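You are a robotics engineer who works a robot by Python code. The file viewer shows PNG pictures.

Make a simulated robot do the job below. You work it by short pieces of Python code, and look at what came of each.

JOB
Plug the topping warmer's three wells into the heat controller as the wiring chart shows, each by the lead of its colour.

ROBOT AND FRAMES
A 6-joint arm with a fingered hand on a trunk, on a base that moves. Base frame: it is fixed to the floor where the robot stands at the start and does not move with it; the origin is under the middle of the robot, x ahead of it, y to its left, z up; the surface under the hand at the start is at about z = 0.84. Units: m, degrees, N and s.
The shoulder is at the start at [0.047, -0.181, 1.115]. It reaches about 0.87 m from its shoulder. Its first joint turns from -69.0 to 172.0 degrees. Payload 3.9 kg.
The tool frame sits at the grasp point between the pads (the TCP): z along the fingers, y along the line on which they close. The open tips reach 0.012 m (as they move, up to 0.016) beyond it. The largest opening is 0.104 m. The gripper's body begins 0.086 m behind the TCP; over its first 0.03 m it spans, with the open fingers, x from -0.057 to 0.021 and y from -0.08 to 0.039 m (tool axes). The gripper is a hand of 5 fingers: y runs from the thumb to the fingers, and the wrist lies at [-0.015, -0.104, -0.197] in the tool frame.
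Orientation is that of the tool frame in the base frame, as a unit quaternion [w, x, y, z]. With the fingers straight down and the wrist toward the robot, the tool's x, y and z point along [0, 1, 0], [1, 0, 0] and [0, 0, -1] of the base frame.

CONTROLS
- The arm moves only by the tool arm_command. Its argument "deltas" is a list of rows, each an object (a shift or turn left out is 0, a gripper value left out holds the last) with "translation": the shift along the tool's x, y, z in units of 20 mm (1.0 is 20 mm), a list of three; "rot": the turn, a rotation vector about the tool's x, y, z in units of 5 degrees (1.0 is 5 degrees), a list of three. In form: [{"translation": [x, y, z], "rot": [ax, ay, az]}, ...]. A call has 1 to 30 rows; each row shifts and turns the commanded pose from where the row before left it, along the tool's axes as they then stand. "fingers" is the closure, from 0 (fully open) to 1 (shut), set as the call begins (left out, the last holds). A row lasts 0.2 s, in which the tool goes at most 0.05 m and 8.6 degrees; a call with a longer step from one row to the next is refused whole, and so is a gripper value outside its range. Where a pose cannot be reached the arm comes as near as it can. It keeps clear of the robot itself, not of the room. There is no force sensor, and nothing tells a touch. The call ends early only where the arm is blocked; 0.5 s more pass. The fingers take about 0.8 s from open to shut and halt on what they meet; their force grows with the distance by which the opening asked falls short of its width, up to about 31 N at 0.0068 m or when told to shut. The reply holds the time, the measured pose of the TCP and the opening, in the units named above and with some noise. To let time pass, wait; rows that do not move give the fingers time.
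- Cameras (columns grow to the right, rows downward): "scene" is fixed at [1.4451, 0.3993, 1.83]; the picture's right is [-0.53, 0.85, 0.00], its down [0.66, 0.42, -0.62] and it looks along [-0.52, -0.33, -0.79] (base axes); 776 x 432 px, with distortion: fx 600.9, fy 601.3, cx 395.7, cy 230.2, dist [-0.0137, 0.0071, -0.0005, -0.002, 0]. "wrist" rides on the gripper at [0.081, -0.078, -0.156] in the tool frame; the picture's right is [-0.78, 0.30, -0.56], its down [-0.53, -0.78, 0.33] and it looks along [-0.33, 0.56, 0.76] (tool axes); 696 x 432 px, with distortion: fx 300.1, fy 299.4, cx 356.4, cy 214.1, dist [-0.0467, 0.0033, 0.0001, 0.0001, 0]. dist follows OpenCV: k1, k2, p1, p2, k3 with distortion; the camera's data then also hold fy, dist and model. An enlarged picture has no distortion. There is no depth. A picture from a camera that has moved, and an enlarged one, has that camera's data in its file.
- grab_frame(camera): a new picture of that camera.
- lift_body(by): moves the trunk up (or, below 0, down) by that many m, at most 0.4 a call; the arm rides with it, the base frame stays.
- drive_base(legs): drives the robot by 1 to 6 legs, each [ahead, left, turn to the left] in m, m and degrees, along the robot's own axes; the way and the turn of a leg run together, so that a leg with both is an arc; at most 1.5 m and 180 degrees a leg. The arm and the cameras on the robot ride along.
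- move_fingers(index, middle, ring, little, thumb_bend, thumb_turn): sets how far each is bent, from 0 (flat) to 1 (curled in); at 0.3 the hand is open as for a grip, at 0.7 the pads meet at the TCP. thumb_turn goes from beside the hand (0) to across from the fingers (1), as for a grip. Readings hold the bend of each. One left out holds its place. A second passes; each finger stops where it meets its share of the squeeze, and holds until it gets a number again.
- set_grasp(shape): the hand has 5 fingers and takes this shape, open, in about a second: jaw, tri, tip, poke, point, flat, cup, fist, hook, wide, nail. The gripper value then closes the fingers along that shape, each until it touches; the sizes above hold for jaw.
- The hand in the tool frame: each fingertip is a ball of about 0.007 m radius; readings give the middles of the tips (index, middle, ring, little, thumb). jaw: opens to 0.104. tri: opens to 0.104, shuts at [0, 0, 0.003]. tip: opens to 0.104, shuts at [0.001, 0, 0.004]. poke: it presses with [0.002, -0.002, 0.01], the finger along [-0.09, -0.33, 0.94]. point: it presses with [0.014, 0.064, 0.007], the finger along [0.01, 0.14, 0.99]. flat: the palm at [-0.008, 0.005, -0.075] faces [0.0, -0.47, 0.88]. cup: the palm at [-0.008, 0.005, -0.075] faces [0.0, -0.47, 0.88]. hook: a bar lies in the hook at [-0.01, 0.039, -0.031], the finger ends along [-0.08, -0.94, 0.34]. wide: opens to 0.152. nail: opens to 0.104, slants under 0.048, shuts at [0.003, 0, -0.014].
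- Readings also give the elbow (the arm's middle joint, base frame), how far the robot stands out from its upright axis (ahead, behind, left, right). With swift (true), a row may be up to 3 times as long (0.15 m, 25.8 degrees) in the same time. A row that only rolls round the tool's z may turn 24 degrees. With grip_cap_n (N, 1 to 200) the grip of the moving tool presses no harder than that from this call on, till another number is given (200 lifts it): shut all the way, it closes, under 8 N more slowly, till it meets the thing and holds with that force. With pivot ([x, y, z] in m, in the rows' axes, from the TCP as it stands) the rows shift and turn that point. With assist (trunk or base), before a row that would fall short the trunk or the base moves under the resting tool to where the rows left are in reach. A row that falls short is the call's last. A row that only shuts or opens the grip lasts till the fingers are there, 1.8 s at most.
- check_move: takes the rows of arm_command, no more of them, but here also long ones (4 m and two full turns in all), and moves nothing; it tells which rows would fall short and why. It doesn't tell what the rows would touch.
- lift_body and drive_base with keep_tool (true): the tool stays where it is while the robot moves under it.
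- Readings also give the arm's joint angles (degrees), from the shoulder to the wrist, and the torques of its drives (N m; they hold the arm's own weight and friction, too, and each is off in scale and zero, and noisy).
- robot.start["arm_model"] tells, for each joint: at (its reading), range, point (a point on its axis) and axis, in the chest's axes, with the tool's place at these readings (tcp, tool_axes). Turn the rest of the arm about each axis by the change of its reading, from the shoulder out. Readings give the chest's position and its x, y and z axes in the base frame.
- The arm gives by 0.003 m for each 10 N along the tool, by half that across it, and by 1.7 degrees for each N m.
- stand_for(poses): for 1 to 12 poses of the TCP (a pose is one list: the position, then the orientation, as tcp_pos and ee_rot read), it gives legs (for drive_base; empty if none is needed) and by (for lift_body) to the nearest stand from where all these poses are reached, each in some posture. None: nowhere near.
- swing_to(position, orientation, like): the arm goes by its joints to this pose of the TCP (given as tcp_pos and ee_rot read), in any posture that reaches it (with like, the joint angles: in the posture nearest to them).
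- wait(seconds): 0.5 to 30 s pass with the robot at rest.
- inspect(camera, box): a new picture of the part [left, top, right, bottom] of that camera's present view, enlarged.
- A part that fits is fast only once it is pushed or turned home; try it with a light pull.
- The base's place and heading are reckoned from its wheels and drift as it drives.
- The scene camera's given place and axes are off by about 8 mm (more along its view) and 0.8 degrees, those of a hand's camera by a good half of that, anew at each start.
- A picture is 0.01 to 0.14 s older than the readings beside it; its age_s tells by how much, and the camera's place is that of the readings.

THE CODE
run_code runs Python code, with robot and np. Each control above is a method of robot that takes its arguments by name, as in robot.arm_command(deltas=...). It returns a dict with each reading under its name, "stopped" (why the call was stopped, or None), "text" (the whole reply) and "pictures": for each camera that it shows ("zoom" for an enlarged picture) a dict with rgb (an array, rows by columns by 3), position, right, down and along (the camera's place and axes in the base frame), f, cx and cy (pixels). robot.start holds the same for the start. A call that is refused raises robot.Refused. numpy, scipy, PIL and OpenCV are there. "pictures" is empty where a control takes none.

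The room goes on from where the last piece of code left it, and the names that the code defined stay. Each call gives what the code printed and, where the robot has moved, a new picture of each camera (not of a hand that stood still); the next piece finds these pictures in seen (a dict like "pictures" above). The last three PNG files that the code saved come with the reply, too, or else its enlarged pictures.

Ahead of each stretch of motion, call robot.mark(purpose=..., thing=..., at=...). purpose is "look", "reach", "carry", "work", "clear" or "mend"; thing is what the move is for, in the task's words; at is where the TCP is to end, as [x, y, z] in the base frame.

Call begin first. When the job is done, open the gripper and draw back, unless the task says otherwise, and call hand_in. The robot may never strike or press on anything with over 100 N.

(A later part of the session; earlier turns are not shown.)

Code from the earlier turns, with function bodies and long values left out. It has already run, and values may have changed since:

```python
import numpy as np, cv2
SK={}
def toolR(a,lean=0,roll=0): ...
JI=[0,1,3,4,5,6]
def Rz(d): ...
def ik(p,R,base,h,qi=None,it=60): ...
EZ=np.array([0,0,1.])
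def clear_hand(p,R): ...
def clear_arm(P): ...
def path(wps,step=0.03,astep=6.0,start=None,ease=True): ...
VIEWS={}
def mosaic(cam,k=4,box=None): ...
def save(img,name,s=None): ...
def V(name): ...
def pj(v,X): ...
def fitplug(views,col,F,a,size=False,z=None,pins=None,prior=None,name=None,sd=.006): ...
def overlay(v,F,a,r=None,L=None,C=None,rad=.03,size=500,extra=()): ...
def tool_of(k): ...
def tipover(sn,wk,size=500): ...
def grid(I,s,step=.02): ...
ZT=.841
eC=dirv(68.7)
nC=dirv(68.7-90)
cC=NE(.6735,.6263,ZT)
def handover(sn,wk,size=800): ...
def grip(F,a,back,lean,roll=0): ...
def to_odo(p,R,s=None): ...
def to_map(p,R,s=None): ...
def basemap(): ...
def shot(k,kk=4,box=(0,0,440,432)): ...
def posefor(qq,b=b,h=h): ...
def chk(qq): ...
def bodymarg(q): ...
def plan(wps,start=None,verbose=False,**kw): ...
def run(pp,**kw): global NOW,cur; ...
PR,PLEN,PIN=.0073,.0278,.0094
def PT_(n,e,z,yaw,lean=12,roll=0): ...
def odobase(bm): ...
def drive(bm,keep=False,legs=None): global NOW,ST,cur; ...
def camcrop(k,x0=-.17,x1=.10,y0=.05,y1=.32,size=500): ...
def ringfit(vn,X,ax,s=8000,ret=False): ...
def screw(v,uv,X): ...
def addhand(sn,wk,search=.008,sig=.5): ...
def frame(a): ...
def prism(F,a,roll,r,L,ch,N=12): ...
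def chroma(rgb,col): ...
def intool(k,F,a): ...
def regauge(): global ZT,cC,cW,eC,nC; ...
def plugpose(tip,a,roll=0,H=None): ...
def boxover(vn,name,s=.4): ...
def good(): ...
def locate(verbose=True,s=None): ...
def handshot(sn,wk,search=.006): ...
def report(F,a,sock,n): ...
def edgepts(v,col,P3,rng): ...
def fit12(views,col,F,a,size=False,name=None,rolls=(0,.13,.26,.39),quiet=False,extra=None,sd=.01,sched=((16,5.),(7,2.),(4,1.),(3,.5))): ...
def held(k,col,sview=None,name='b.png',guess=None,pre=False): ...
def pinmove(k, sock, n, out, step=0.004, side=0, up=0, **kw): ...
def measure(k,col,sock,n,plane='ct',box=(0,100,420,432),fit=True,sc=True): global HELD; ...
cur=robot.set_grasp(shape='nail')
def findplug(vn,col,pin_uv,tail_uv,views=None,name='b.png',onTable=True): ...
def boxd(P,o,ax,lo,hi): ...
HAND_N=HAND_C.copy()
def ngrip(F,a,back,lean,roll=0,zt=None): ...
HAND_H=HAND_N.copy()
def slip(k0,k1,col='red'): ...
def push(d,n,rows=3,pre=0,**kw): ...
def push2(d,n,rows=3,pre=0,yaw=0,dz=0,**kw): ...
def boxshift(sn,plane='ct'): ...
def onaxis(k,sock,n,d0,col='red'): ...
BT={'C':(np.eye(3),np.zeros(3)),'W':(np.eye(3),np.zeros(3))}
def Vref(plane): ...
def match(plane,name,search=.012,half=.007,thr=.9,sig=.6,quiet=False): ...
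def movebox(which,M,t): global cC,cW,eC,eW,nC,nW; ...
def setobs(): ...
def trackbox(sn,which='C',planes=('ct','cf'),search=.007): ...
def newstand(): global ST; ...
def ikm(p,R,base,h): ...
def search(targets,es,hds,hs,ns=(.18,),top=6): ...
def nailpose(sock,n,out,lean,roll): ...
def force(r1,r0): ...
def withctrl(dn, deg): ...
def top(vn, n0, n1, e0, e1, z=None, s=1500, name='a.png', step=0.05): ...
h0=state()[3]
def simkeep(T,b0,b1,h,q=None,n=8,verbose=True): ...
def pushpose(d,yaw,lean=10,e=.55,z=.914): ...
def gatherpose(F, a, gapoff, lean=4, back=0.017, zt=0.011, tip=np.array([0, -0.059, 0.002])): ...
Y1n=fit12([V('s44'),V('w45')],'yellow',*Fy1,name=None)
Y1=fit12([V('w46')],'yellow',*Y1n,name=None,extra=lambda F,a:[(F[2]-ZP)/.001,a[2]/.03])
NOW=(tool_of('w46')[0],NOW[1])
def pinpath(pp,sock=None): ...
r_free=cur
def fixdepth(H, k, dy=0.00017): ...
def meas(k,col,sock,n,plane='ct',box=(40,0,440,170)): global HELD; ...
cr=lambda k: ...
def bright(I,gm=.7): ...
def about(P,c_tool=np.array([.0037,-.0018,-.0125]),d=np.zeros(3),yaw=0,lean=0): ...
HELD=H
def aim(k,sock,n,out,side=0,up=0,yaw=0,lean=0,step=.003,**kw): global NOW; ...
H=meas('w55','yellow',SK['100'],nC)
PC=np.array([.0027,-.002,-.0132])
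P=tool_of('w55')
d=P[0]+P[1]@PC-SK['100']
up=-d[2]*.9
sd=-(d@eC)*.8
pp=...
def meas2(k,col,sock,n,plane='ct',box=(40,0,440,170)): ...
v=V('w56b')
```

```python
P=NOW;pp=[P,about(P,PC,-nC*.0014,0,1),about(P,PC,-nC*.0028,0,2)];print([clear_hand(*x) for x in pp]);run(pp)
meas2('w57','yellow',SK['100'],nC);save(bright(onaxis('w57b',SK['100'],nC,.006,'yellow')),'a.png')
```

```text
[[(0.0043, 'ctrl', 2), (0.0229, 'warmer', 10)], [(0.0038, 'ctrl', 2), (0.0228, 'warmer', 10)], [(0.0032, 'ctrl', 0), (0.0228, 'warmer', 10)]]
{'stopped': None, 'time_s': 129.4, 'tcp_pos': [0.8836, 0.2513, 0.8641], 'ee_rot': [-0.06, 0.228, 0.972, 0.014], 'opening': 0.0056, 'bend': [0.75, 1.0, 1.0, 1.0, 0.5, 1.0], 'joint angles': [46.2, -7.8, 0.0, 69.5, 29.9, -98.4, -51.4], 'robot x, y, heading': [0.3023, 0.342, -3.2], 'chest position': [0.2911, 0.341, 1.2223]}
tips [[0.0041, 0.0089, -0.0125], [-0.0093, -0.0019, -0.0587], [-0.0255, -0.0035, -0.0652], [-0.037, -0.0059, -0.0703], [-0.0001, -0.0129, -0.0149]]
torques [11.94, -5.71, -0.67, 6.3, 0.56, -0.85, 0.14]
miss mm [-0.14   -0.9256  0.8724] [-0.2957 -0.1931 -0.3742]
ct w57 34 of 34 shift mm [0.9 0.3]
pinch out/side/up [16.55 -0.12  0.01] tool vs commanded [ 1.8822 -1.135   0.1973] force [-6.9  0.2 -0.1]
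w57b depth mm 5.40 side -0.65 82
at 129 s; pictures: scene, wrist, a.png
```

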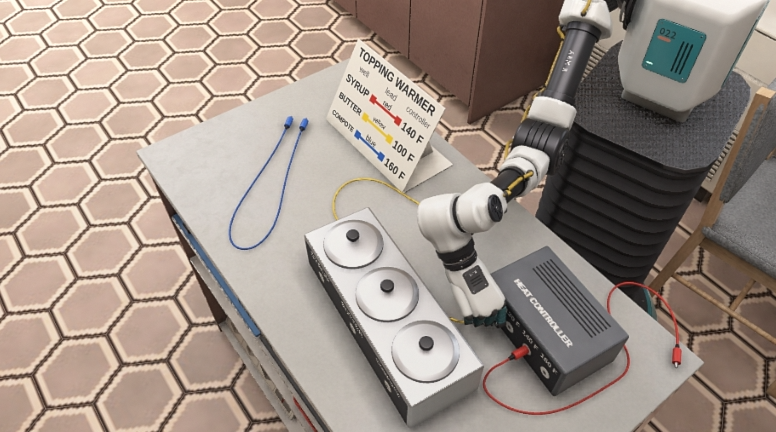

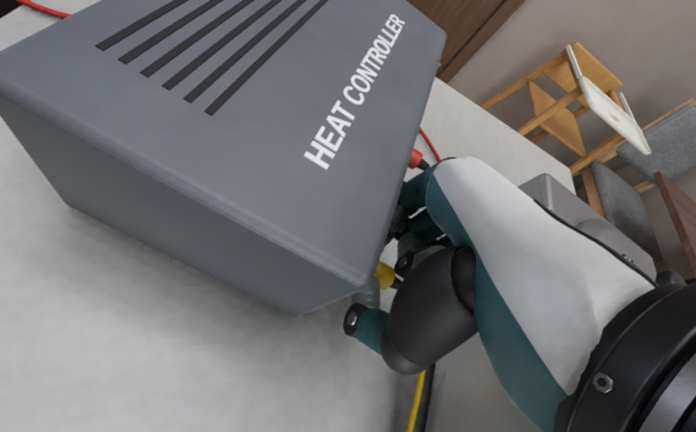

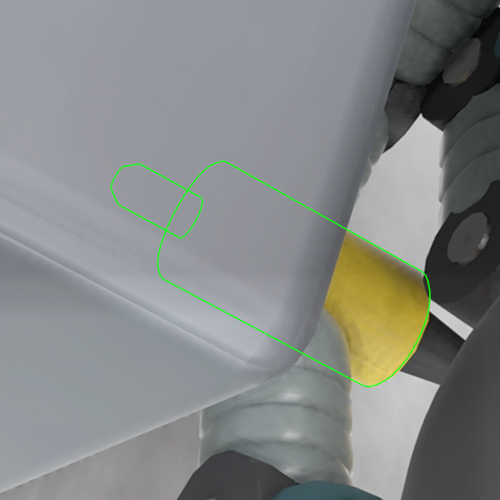

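```python
PNc=np.array([.003,-.0012,-.0145])
def behind(sock,n,out=.0405,lean=2,up=0):
    R=toolR(-n,lean,0);return sock+out*n+up*EZ-R@PNc,R
P=(tool_of('w57')[0]-.0015*nC,NOW[1])  # the commanded pose leads the loaded arm
Bh=behind(SK['100'],nC,.0405,1.5);print(clear_hand(*Bh));HAND=HAND_N;print(clear_hand(*Bh));HAND=HAND_H
P1=(P[0]+.002*nC,P[1]);pp=[P,P1,P1]+path([Bh],start=P1,step=.008,astep=3)[1:];print([clear_hand(*x)[0] for x in pp])
run(pp,fingers=.80)
meas2('w58','yellow',SK['100'],nC);d=tool_of('w58')[0]+tool_of('w58')[1]@PNc-SK['100'];print('PNc',d@nC,d@eC,d[2]);save(bright(onaxis('w58b',SK['100'],nC,.0055,'yellow')),'a.png')
```

```text
[(0.0073, 'warmer', 8), (0.0202, 'lids', 10)]
[(0.0073, 'warmer', 8), (0.0202, 'lids', 10)]
[(0.0039, 'ctrl', 0), (0.0059, 'ctrl', 0), (0.0059, 'ctrl', 0), (0.0107, 'ctrl', 2), (0.0133, 'warmer', 10), (0.0103, 'warmer', 10), (0.0073, 'warmer', 8)]
{'stopped': None, 'time_s': 131.0, 'tcp_pos': [0.9071, 0.2395, 0.8623], 'ee_rot': [-0.012, 0.235, 0.972, 0.004], 'opening': 0.0215, 'bend': [0.72, 0.93, 0.95, 0.97, 0.5, 1.0], 'joint angles': [47.3, -7.4, 0.0, 67.1, 27.4, -93.3, -55.0], 'robot x, y, heading': [0.3023, 0.342, -3.2], 'chest position': [0.2888, 0.341, 1.221]}
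tips [[0.0017, 0.0183, -0.013], [-0.0089, -0.004, -0.0463], [-0.025, -0.0057, -0.0553], [-0.0369, -0.0077, -0.0626], [0.0023, -0.019, -0.0155]]
torques [12.77, -3.71, -0.76, 7.58, -0.22, 0.25, 0.05]
miss mm [-0.9234  0.7711 -0.05  ] [ 0.1045 -0.0959  0.1453]
ct w58 26 of 26 shift mm [ 0.3 -0.5]
pinch out/side/up [40.09  0.26 -2.08] tool vs commanded [-0.1014  1.2748 -0.7719] force [-0.7 -0.4 -0.1]
PNc 0.03982186897647332 0.0010590371378386776 -0.000773715281357723
w58b depth mm 5.40 side -0.75 170
at 131 s; pictures: scene, wrist, a.png
```

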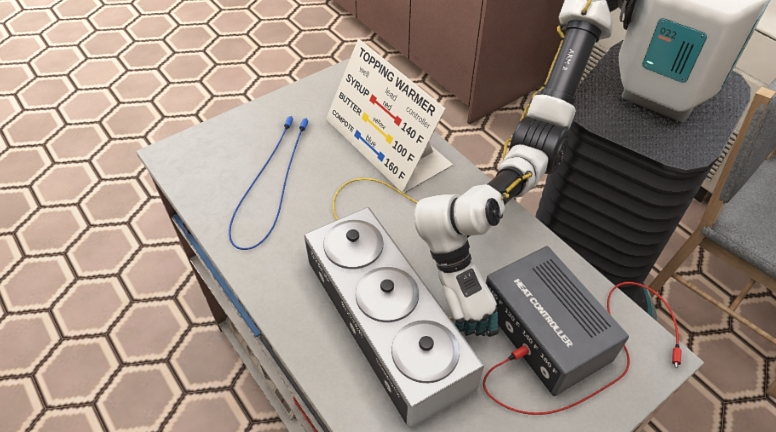

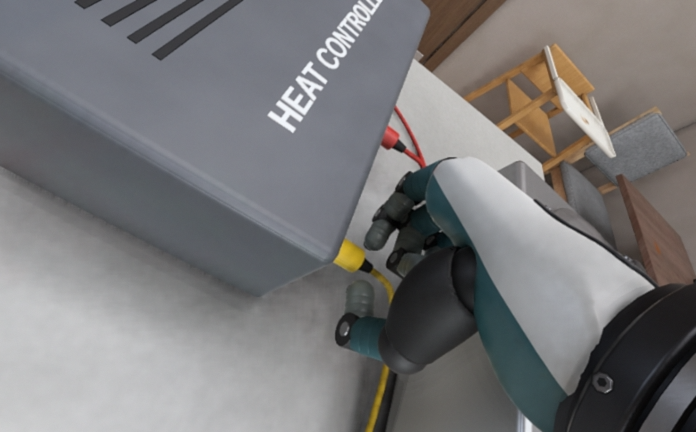

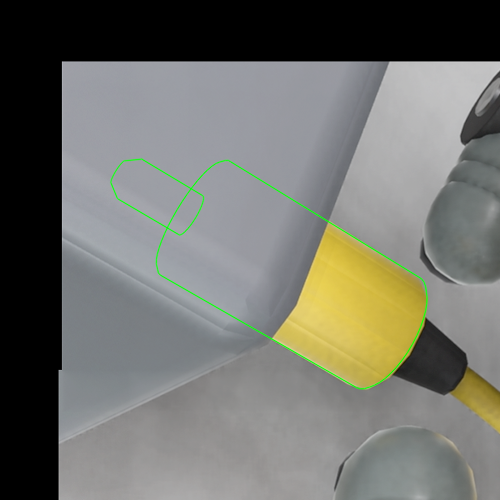

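```python
P=tool_of('w58');P1=(P[0]-.0014*eC+[0,0,.0003],P[1]);run([P,P1,P1],fingers=1.0,grip_cap_n=6)
meas2('w59','yellow',SK['100'],nC);d=tool_of('w59')[0]+tool_of('w59')[1]@PNc-SK['100'];print('PNc',d@nC,d@eC,d[2]);save(bright(onaxis('w59b',SK['100'],nC,.0055,'yellow')),'a.png');save(bright(VIEWS['w59b']['rgb']),'b.png')
```

```text
{'stopped': None, 'time_s': 132.0, 'tcp_pos': [0.9061, 0.2379, 0.8636], 'ee_rot': [-0.012, 0.235, 0.972, 0.004], 'opening': 0.0043, 'bend': [0.75, 0.93, 0.95, 0.96, 0.5, 1.0], 'joint angles': [47.1, -7.3, 0.0, 67.6, 27.5, -93.6, -54.9], 'robot x, y, heading': [0.3023, 0.342, -3.2], 'chest position': [0.2888, 0.3411, 1.2211]}
tips [[0.003, 0.0076, -0.0127], [-0.0089, -0.004, -0.0463], [-0.0249, -0.007, -0.0559], [-0.0356, -0.0083, -0.0625], [0.0032, -0.0122, -0.015]]
torques [13.44, -3.79, -0.53, 7.5, -0.24, 0.23, 0.03]
miss mm [-1.1066 -0.8507  1.6912] [ 0.0406 -0.0647  0.0295]
ct w59 27 of 27 shift mm [0.4 0.3]
pinch out/side/up [39.57 -1.38 -1.47] tool vs commanded [-0.5633  0.0251  0.314 ] force [-0.7 -0.7  0.3]
PNc 0.03929857566061808 -0.0005803149167776118 -0.00016200490775297727
w59b depth mm 5.34 side -2.38 113
at 132 s; pictures: scene, wrist, a.png, b.png
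```

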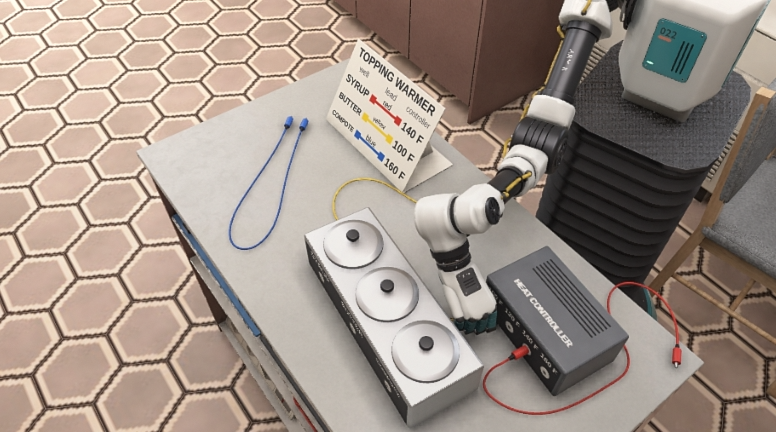

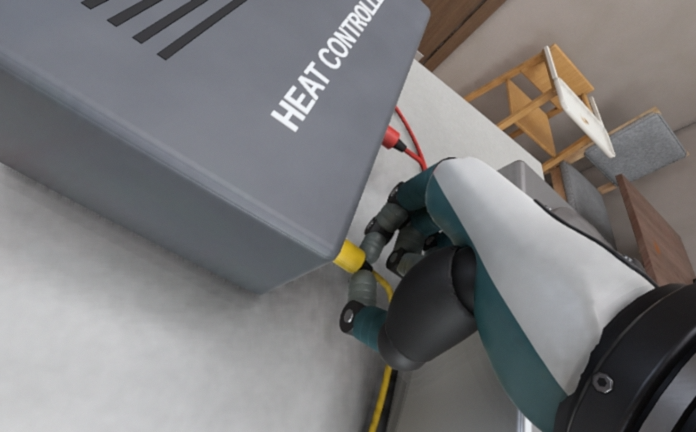

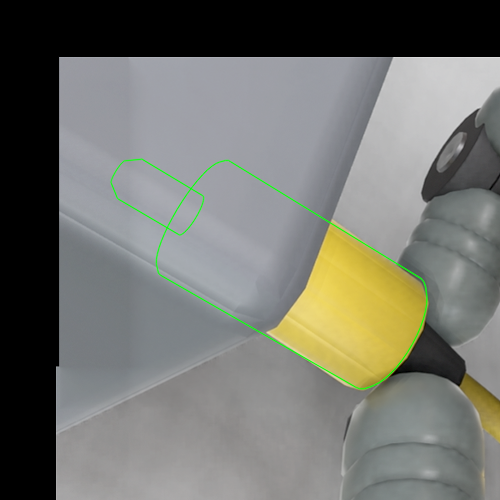

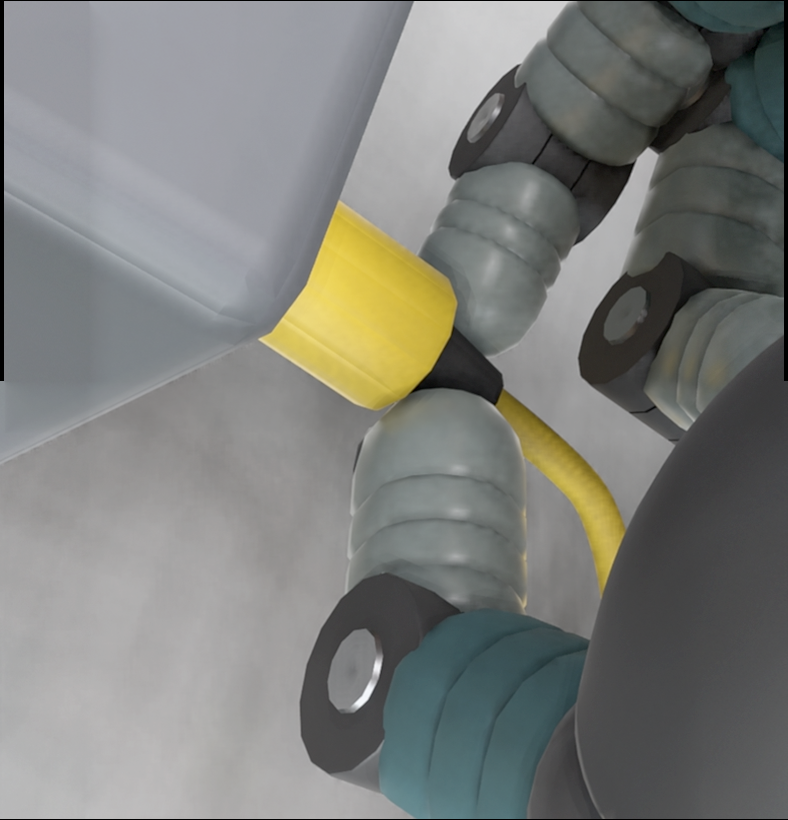

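```python
P=tool_of('w59');P1=(P[0]+.0025*eC-.001*nC,P[1]);P2=about(P1,PNc,-.0125*nC,0,1.5);print(clear_hand(*P2))
run([P,P1,P1,P2,P2])
print('force',force(cur,r_free))
VIEWS['s60']=mosaic('scene',4,(440,220,720,432));c_before=cC.copy();trackbox('s60','C',search=.007);newstand()
meas2('w61','yellow',SK['100'],nC);save(bright(onaxis('w61b',SK['100'],nC,.008,'yellow')),'a.png');save(bright(VIEWS['w61b']['rgb']),'b.png')
```

```text
[(0.0117, 'ctrl', 2), (0.0175, 'warmer', 10)]
{'stopped': None, 'time_s': 133.2, 'tcp_pos': [0.898, 0.2433, 0.8641], 'ee_rot': [-0.024, 0.238, 0.971, 0.004], 'opening': 0.0021, 'bend': [0.75, 1.0, 1.0, 1.0, 0.5, 1.0], 'joint angles': [45.8, -8.2, 0.0, 70.3, 26.9, -95.5, -53.2], 'robot x, y, heading': [0.3025, 0.3419, -3.2], 'chest position': [0.2913, 0.3394, 1.2213]}
tips [[0.0044, 0.0071, -0.0131], [-0.0082, -0.0042, -0.0567], [-0.0252, -0.0055, -0.0643], [-0.0377, -0.0057, -0.0692], [0.0006, -0.0127, -0.0158]]
torques [10.79, -9.65, -0.69, 5.67, 1.0, -1.69, 0.24]
miss mm [ 2.5378 -4.0019  1.8856] [-0.303  -0.0159 -0.3487]
force [-11.6   0.9  -0.2]
C moved mm [-2.44 -0.63] deg -1.59 49 res 0.12
C moved mm [-0.01 -0.01] deg -0.02 50 res 0.07
ct w61 32 of 32 shift mm [0.7 0.7]
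pinch out/side/up [34.6   2.39 -0.7 ] tool vs commanded [ 2.5601 -3.4538  0.7681] force [-11.6   0.9  -0.2]
w61b depth mm 7.37 side 0.52 114
at 133 s; pictures: scene, wrist, a.png, b.png
```

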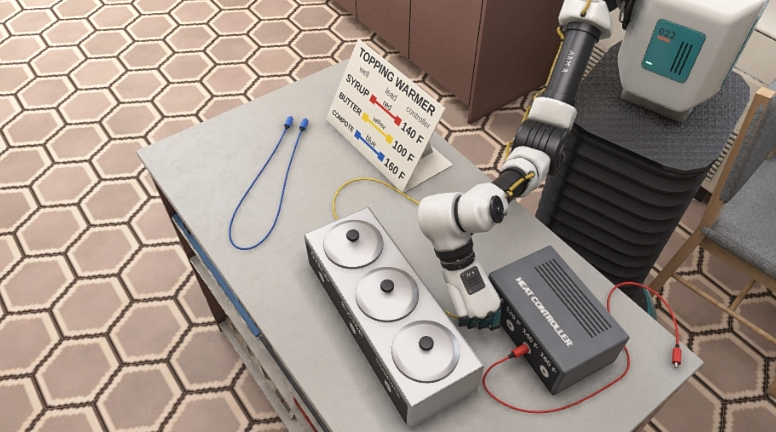

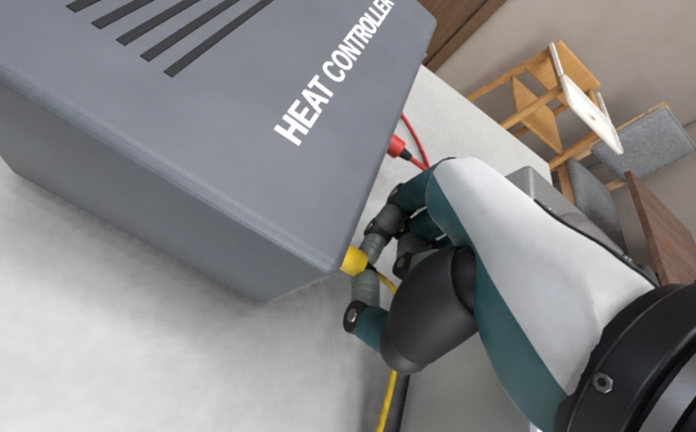

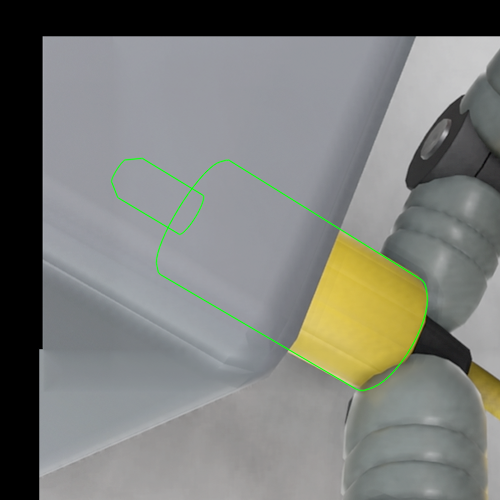

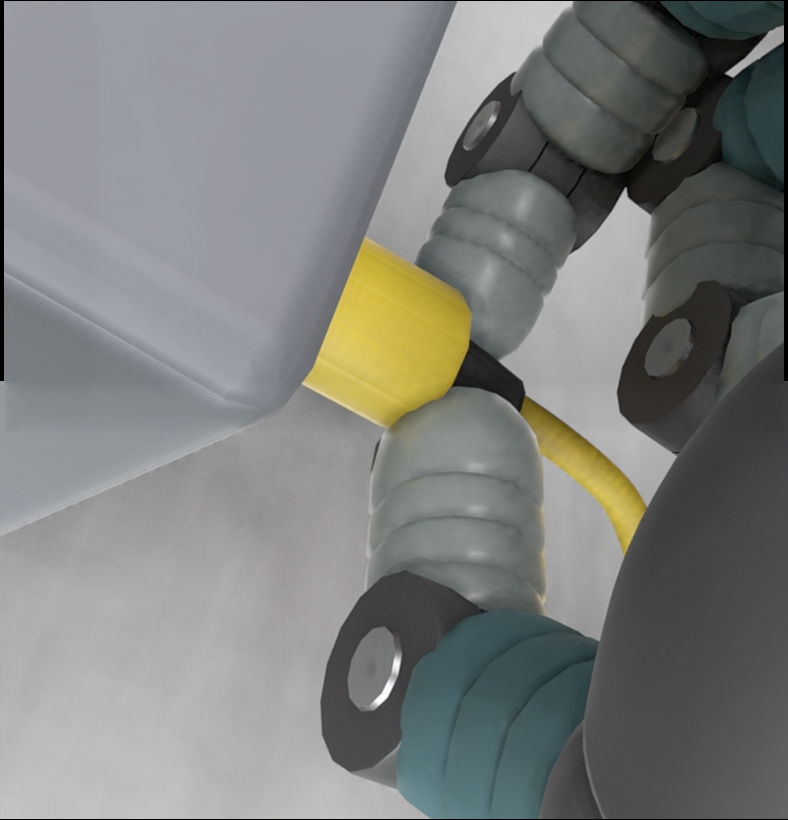

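```python
print('box centre from start',np.linalg.norm(cC-BT['C'][0].T@(cC-BT['C'][1])),np.degrees(np.arctan2(BT['C'][0][1,0],BT['C'][0][0,0])))
PNc=np.array([.003,-.0021,-.0143])
Bh=behind(SK['100'],nC,.0425,3);print(clear_hand(*Bh))
run(path([Bh],start=NOW,step=.006),fingers=.935,grip_cap_n=9)
def mb(k,col,sock,n,d0=.008,**kw):
    meas2(k,col,sock,n,**kw);d=tool_of(k)[0]+tool_of(k)[1]@PNc-sock;print('PNc out/side/up',np.round([d@n*1000,d@np.cross(EZ,n)*1000,d[2]*1000],2));save(bright(onaxis(k+'b',sock,n,d0,col)),'a.png');save(bright(VIEWS[k+'b']['rgb']),'b.png')
mb('w62','yellow',SK['100'],nC)
```

```text
box centre from start 0.019990173705708925 -7.7722023246425245
[(0.0076, 'warmer', 10), (0.0218, 'lids', 10)]
{'stopped': None, 'time_s': 134.3, 'tcp_pos': [0.9028, 0.2369, 0.8632], 'ee_rot': [-0.026, 0.25, 0.968, 0.005], 'opening': 0.0075, 'bend': [0.74, 0.97, 0.98, 1.0, 0.5, 1.0], 'joint angles': [46.9, -7.1, 0.0, 68.1, 27.6, -94.1, -52.5], 'robot x, y, heading': [0.3022, 0.342, -3.2], 'chest position': [0.2889, 0.3407, 1.2206]}
tips [[0.0043, 0.0113, -0.0125], [-0.0078, -0.0041, -0.0528], [-0.0249, -0.0074, -0.0601], [-0.036, -0.0081, -0.0672], [0.0021, -0.0123, -0.016]]
torques [12.67, -3.93, -0.56, 7.82, -0.26, 0.33, 0.0]
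miss mm [-1.7832 -1.0553  0.4703] [-0.1351  0.145  -0.0651]
ct w62 26 of 26 shift mm [ 1.1 -0. ]
pinch out/side/up [42.51 -0.74 -1.08] tool vs commanded [-0.6644 -0.6567  0.017 ] force [-0.2 -0.4 -0.2]
PNc out/side/up [42.27 -0.83  0.03]
w62b depth mm 7.18 side -0.39 196
at 134 s; pictures: scene, wrist, a.png, b.png
```

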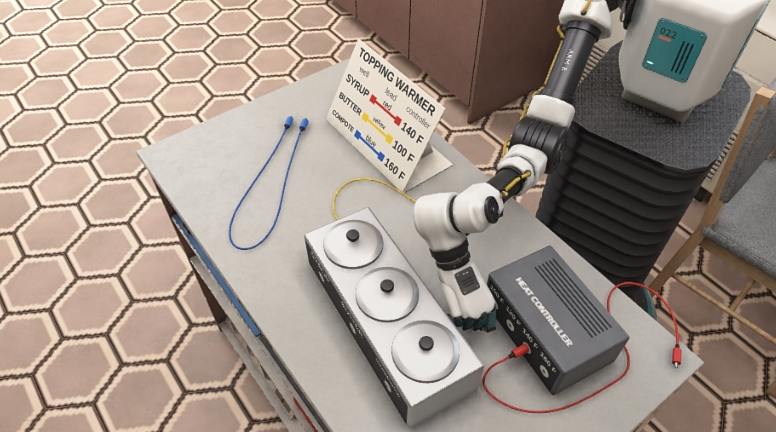

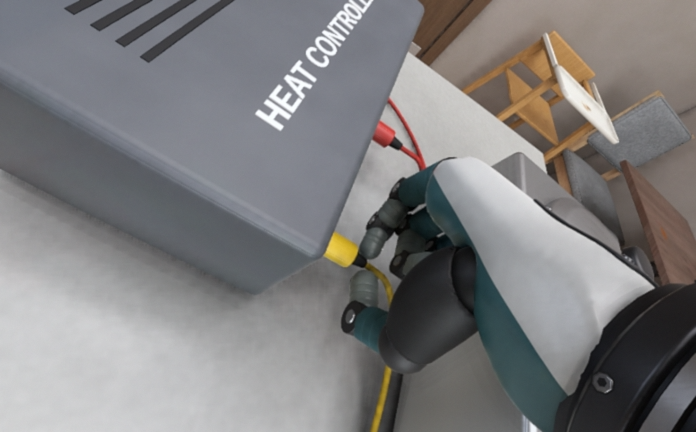

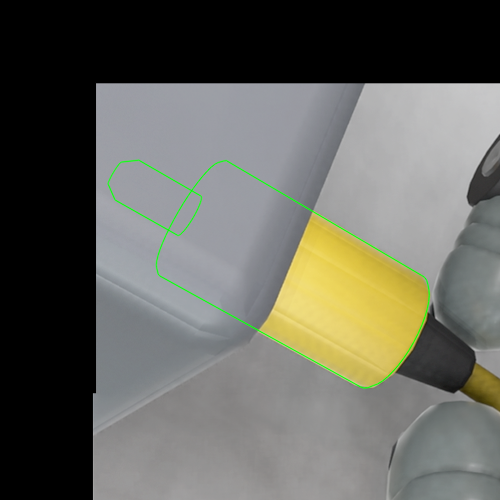

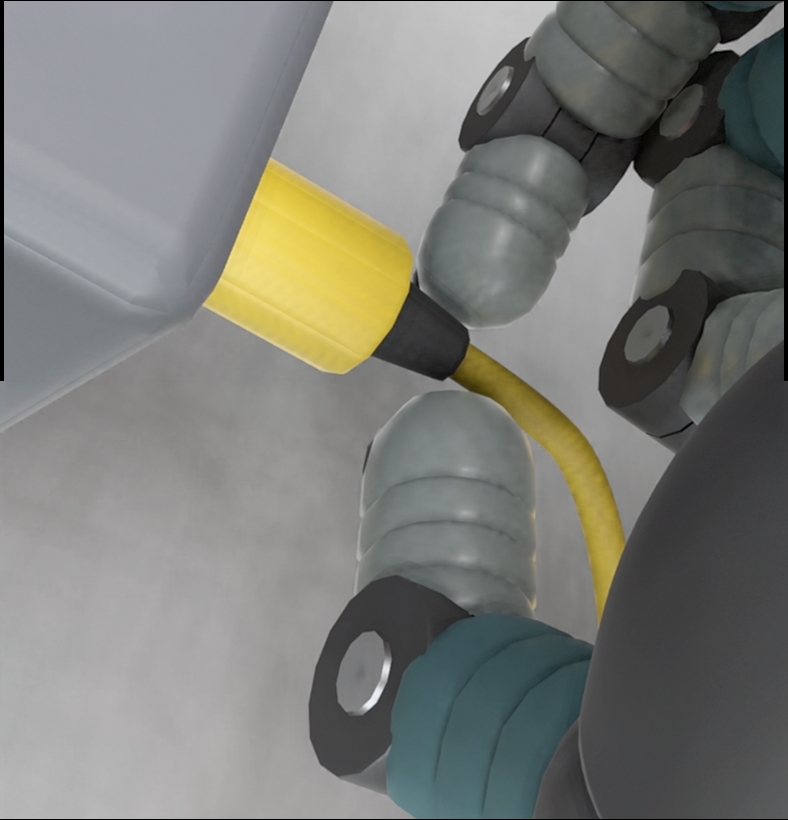

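```python
P1=(NOW[0]-.0006*eC,NOW[1]);run([NOW,P1,P1],fingers=.97,grip_cap_n=10)
mb('w63','yellow',SK['100'],nC)
```

```text
{'stopped': None, 'time_s': 135.7, 'tcp_pos': [0.9029, 0.2369, 0.8632], 'ee_rot': [-0.026, 0.25, 0.968, 0.005], 'opening': 0.0046, 'bend': [0.75, 0.99, 1.0, 1.0, 0.5, 1.0], 'joint angles': [46.9, -7.1, 0.0, 68.1, 27.6, -94.1, -52.5], 'robot x, y, heading': [0.3023, 0.342, -3.2], 'chest position': [0.289, 0.3407, 1.2207]}
tips [[0.0037, 0.0073, -0.0149], [-0.0094, -0.0028, -0.0549], [-0.0252, -0.0063, -0.0633], [-0.0361, -0.0067, -0.0682], [0.0033, -0.0088, -0.0159]]
torques [13.23, -3.83, -0.43, 7.4, -0.09, 0.21, 0.08]
miss mm [-1.226  -0.5558  0.2977] [-0.1261  0.1521 -0.014 ]
ct w63 26 of 26 shift mm [ 0.6 -0.2]
pinch out/side/up [42.58 -0.65 -1.1 ] tool vs commanded [-0.2431 -0.0929  0.0096] force [-1.2 -0.1  0.3]
PNc out/side/up [42.34 -0.74  0.02]
w63b depth mm 7.12 side -0.48 197
at 136 s; pictures: scene, wrist, a.png, b.png
```

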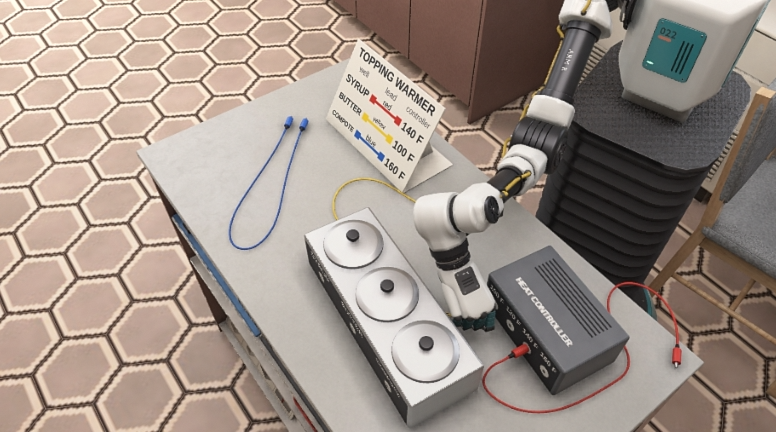

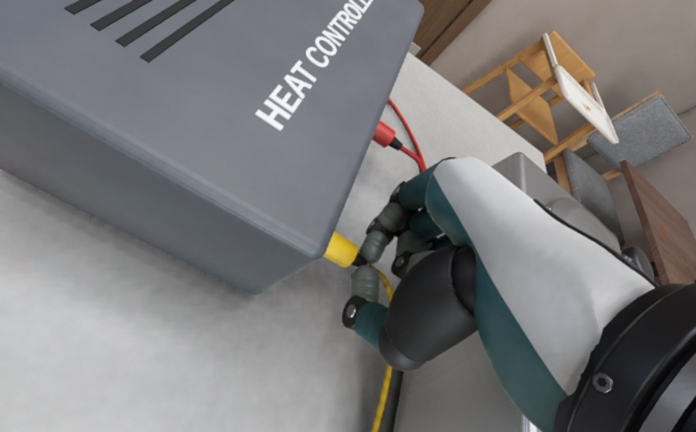

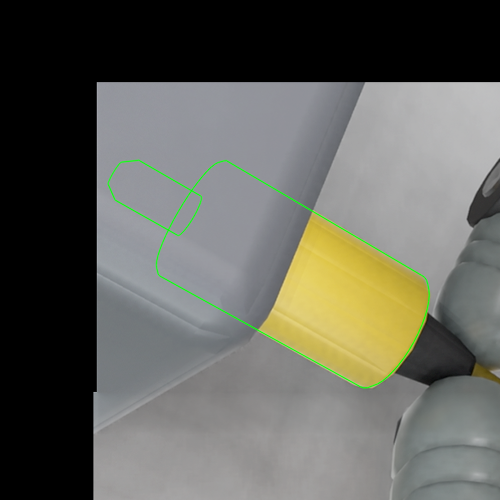

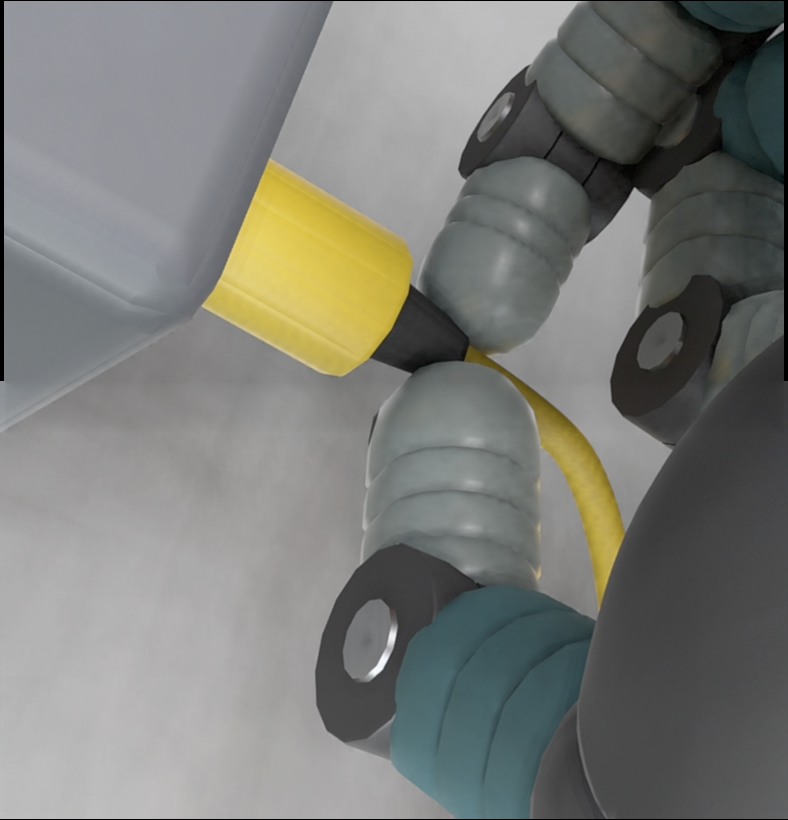

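```python
P=NOW;P1=(P[0]-.028*nC-.001*eC,P[1]);P2=(P[0]-.003*nC-.001*eC,P[1])
run([P,P1,P2])
VIEWS['s64']=mosaic('scene',4,(440,220,720,432));trackbox('s64','C',search=.012);newstand()
mb('w65','yellow',SK['100'],nC,.0085)
```

```text
{'stopped': None, 'time_s': 136.6, 'tcp_pos': [0.8988, 0.2374, 0.8638], 'ee_rot': [-0.026, 0.25, 0.968, 0.005], 'opening': 0.0033, 'bend': [0.76, 1.0, 1.0, 1.0, 0.5, 1.0], 'joint angles': [46.4, -7.2, 0.0, 68.9, 27.6, -94.6, -52.3], 'robot x, y, heading': [0.3021, 0.3421, -3.2], 'chest position': [0.2869, 0.341, 1.222]}
tips [[0.0039, 0.0054, -0.0151], [-0.0088, -0.002, -0.0578], [-0.0249, -0.0054, -0.065], [-0.0375, -0.0053, -0.0701], [0.0035, -0.0087, -0.016]]
torques [13.46, -2.05, -0.61, 7.18, -0.34, 0.88, -0.13]
miss mm [-2.1919 -0.6053  0.7921] [-0.1192  0.1482 -0.0135]
C moved mm [-2.15 -0.64] deg -1.31 45 res 0.12
C moved mm [-0. -0.] deg -0.01 50 res 0.07
ct w65 27 of 27 shift mm [-0.8  0.4]
pinch out/side/up [42.75  1.24 -0.2 ] tool vs commanded [-0.9593  0.4309  0.9023] force [ 3.1  0.4 -2.2]
PNc out/side/up [42.51  1.14  0.91]
w65b depth mm 9.57 side -0.10 179
at 137 s; pictures: scene, wrist, a.png, b.png
```

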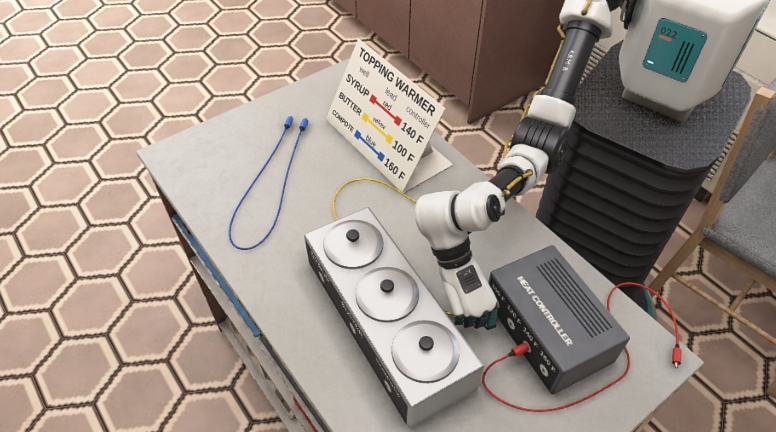

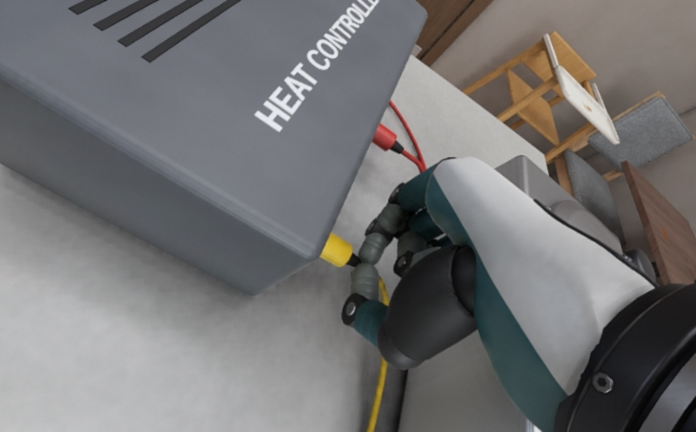

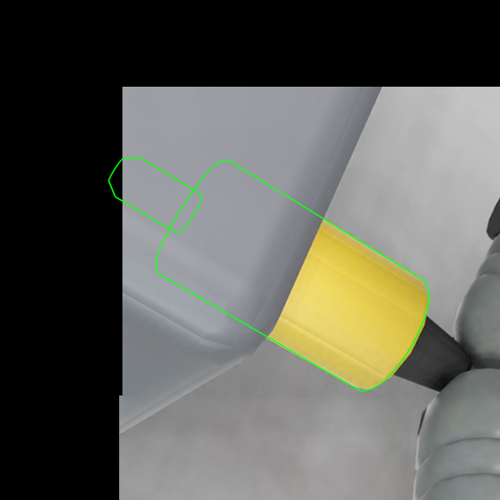

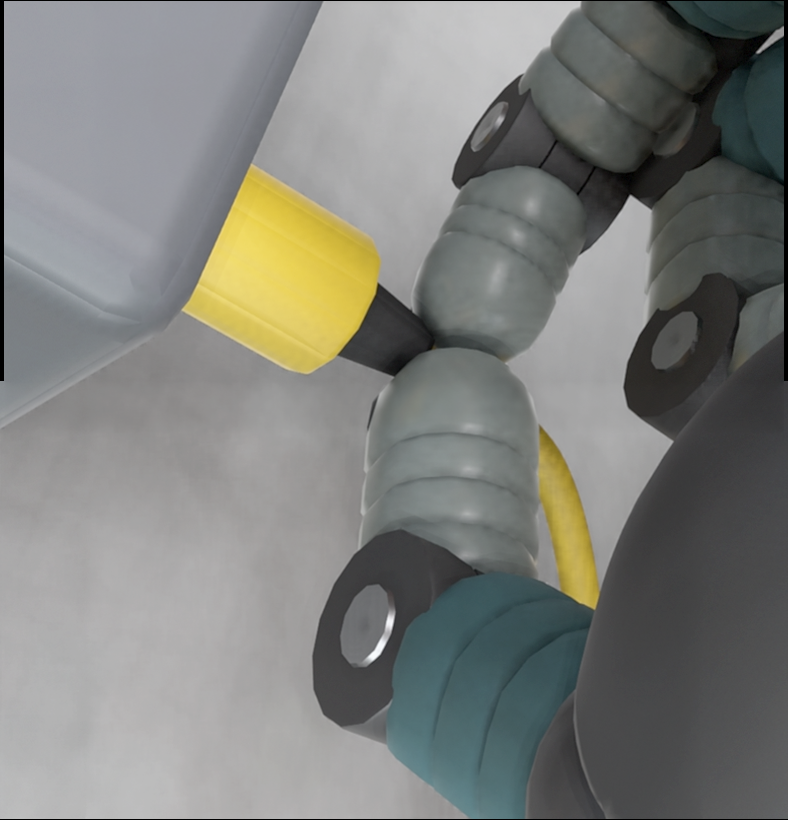

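```python
VIEWS['s66']=mosaic('scene',4,(300,120,560,340));I=VIEWS['s66']['rgb'].copy();v=V('s66');u=pj(v,Y1[0])[0];cv2.circle(I,(int(u[0]),int(u[1])),8,(255,0,0),2);save(I,'a.png')
```

```text
at 137 s; pictures: a.png
```

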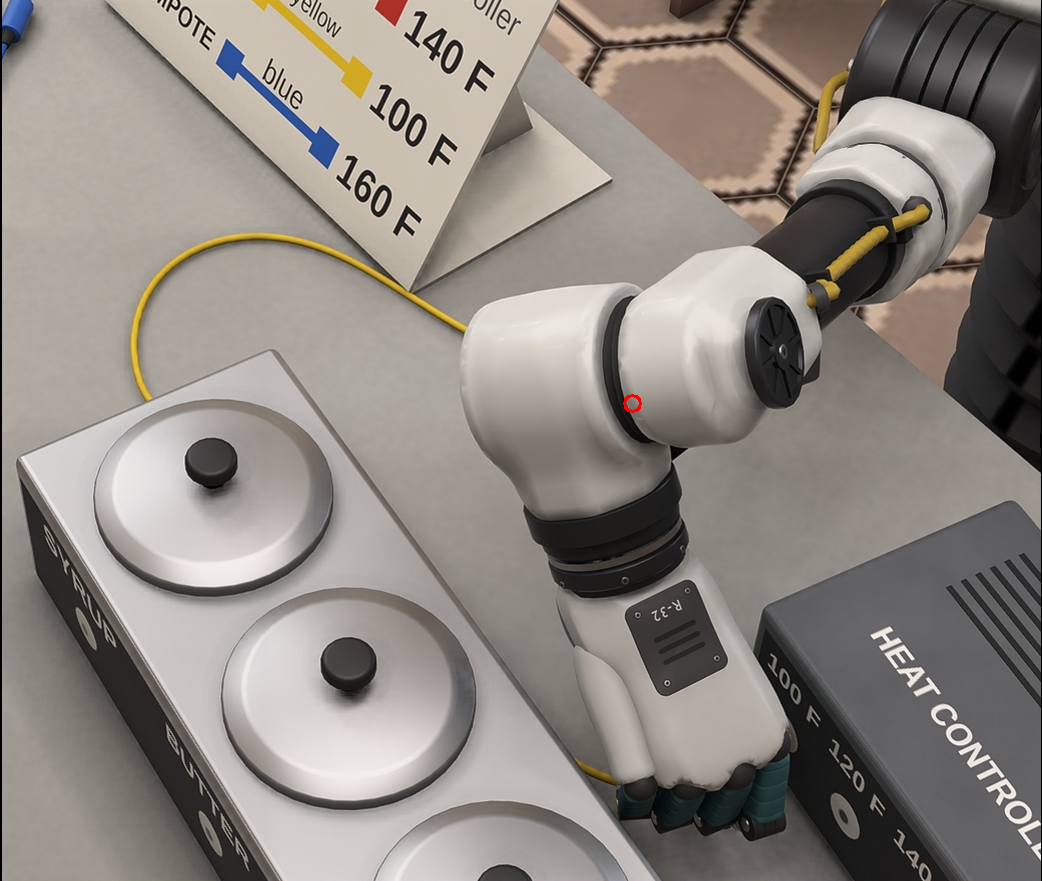

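```python
HAND=HAND_N
for lean in(4,0,-4,-8):
    T=ngrip(*Y1n,back=.018,lean=lean,zt=ZT+.0078);r_=ik(*T,basemap(),h0,np.array([15,5,0,111,10,-86,0.]));print(lean,clear_hand(*T),clear_arm(r_[3]),np.round(r_[0][JI]))
Hv=PT_(.665,.375,.915,97,0)
robot.mark(purpose='clear',thing='yellow plug in 100 F',at=to_odo(*Hv)[0].tolist())
P=NOW;wps=[(P[0]+[0,0,.004],P[1],.004),(P[0]+[0,0,.03]-.004*nC-.008*eC,P[1],.014),(P[0]+[0,0,.05]-.075*eC-.008*nC,Rz(-12)@P[1]),Hv]
pp=plan(wps,astep=8,verbose=True)
```

```text
4 [(-0.0104, 'sign', 18), (0.0063, 'table', 11)] (-0.009, 'sign') [  1.  16. 124.  24. -84.  -1.]
0 [(0.0008, 'sign', 18), (0.0063, 'table', 11)] (0.003, 'sign') [  1.  12. 124.  18. -85.  -5.]
-4 [(0.0062, 'table', 11), (0.0125, 'sign', 18)] (0.014, 'sign') [  1.   8. 124.  11. -85.  -9.]
-8 [(0.0061, 'table', 11), (0.0246, 'sign', 18)] (0.026, 'sign') [  2.   4. 124.   5. -85. -13.]
0 [0.755 0.537 0.863] [ 47.  -7.  67.  28. -93. -53.] 0.0 (0.086, 'warmer') (0.0098, 'warmer', 10)
1 [0.755 0.537 0.866] [ 47.  -7.  67.  28. -94. -53.] 0.0 (0.09, 'warmer') (0.0116, 'warmer', 8)
2 [0.754 0.535 0.877] [ 47.  -7.  69.  28. -96. -52.] 0.0 (0.101, 'lids') (0.0128, 'warmer', 8)
3 [0.751 0.53  0.892] [ 47.  -6.  72.  29. -98. -50.] 0.0 (0.102, 'table') (0.0173, 'warmer', 8)
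4 [0.746 0.511 0.902] [  44.   -5.   79.   29. -100.  -46.] 0.0 (0.091, 'table') (0.0231, 'warmer', 8)
5 [0.74  0.478 0.911] [  41.   -2.   88.   30. -102.  -40.] 0.0 (0.077, 'table') (0.0298, 'warmer', 8)
6 [0.731 0.455 0.913] [  37.    0.   95.   29. -103.  -34.] 0.0 (0.066, 'table') (0.0349, 'ctrl', 1)
7 [0.72  0.435 0.914] [  33.    1.  102.   26. -102.  -28.] 0.0 (0.06, 'table') (0.0418, 'warmer', 8)
8 [0.709 0.417 0.914] [  29.    1.  108.   22. -102.  -22.] 0.0 (0.06, 'table') (0.0502, 'warmer', 8)
9 [0.696 0.4   0.915] [  25.    1.  114.   17. -102.  -17.] 0.0 (0.062, 'sign') (0.061, 'warmer', 8)
10 [0.681 0.386 0.915] [  22.   -0.  118.   11. -102.  -12.] 0.0 (0.064, 'sign') (0.0746, 'warmer', 8)
11 [0.665 0.375 0.915] [  19.   -3.  122.    3. -102.   -9.] 0.0 (0.074, 'sign') (0.0861, 'sign', 18)
rows 11 err,marg,arm,hand,dq [0, 12, (0.06, 'table', 7), (0.0098, 'warmer', 10, 0), 8] end q [  19.   -3.  122.    3. -102.   -9.]
check: every row is in reach
at 137 s; pictures: scene, wrist
```

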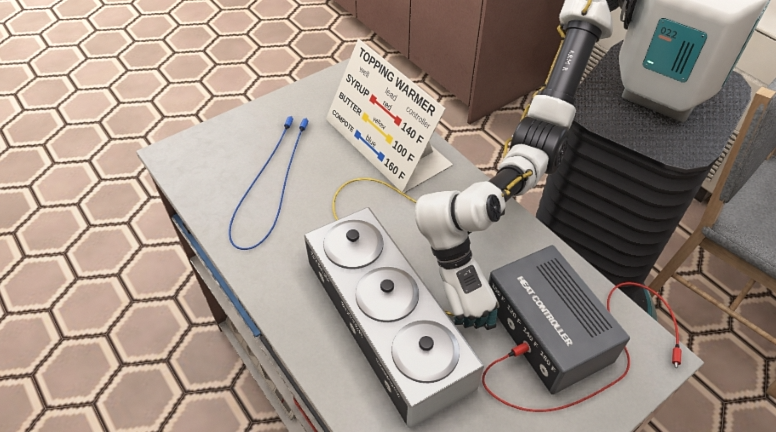

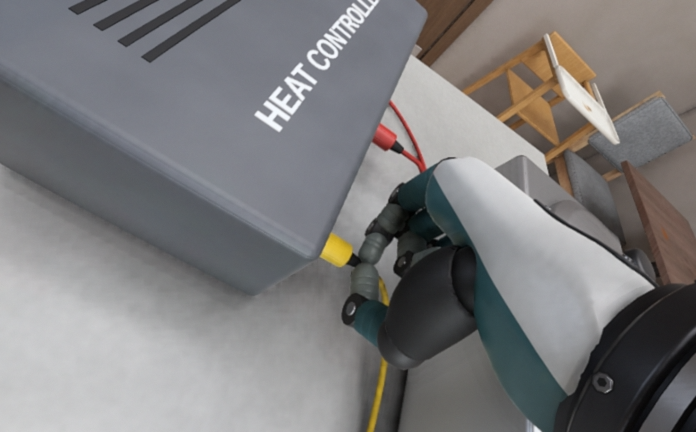

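```python
Hv=PT_(.66,.36,.905,99,-2);wps[-1]=Hv;pp=plan(wps,astep=8);run(pp,fingers=.74)
newstand();shot('w67',4,(0,0,440,432));match('ct','w67',search=.004,half=.006,thr=.9);handshot('s67','w67',search=.004);locate();NOW=tool_of('w67')
VIEWS['s67b']=mosaic('scene',4,(340,140,620,400));save(VIEWS['s67b'],'a.png');save(VIEWS['w67'],'b.png',.6)
```

```text
rows 11 err,marg,arm,hand,dq [0, 12, (0.055, 'sign', 10), (0.0098, 'warmer', 10, 0), 8] end q [  16.   -0.  124.    6. -100.  -10.]
check: every row is in reach
{'stopped': None, 'time_s': 139.5, 'tcp_pos': [0.7474, 0.1053, 0.9092], 'ee_rot': [0.012, 0.649, 0.761, -0.013], 'opening': 0.0273, 'bend': [0.71, 0.93, 0.95, 0.96, 0.5, 1.0], 'joint angles': [16.0, -1.2, 0.0, 125.2, 4.6, -101.9, -10.8], 'robot x, y, heading': [0.3023, 0.342, -3.2], 'chest position': [0.2879, 0.3407, 1.2215]}
tips [[0.0017, 0.021, -0.0126], [-0.0085, -0.0037, -0.0476], [-0.0254, -0.0064, -0.0554], [-0.0372, -0.0083, -0.0613], [0.0024, -0.0211, -0.015]]
torques [7.63, -1.03, -0.44, 6.22, -0.59, 0.71, 0.04]
miss mm [-2.2212 -1.375   4.422 ] [-0.0553  0.2471 -0.1827]
ct w67 none
{'s67': [0.0, 0.1, 0.1, 0.1]} stand [-3.29, -7.13, 0.01, 0.0, 0.0, -0.09] noise [0.01, -0.01, -0.01, 0.0, -0.01, -0.0]
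at 139 s; pictures: scene, wrist, a.png, b.png
```

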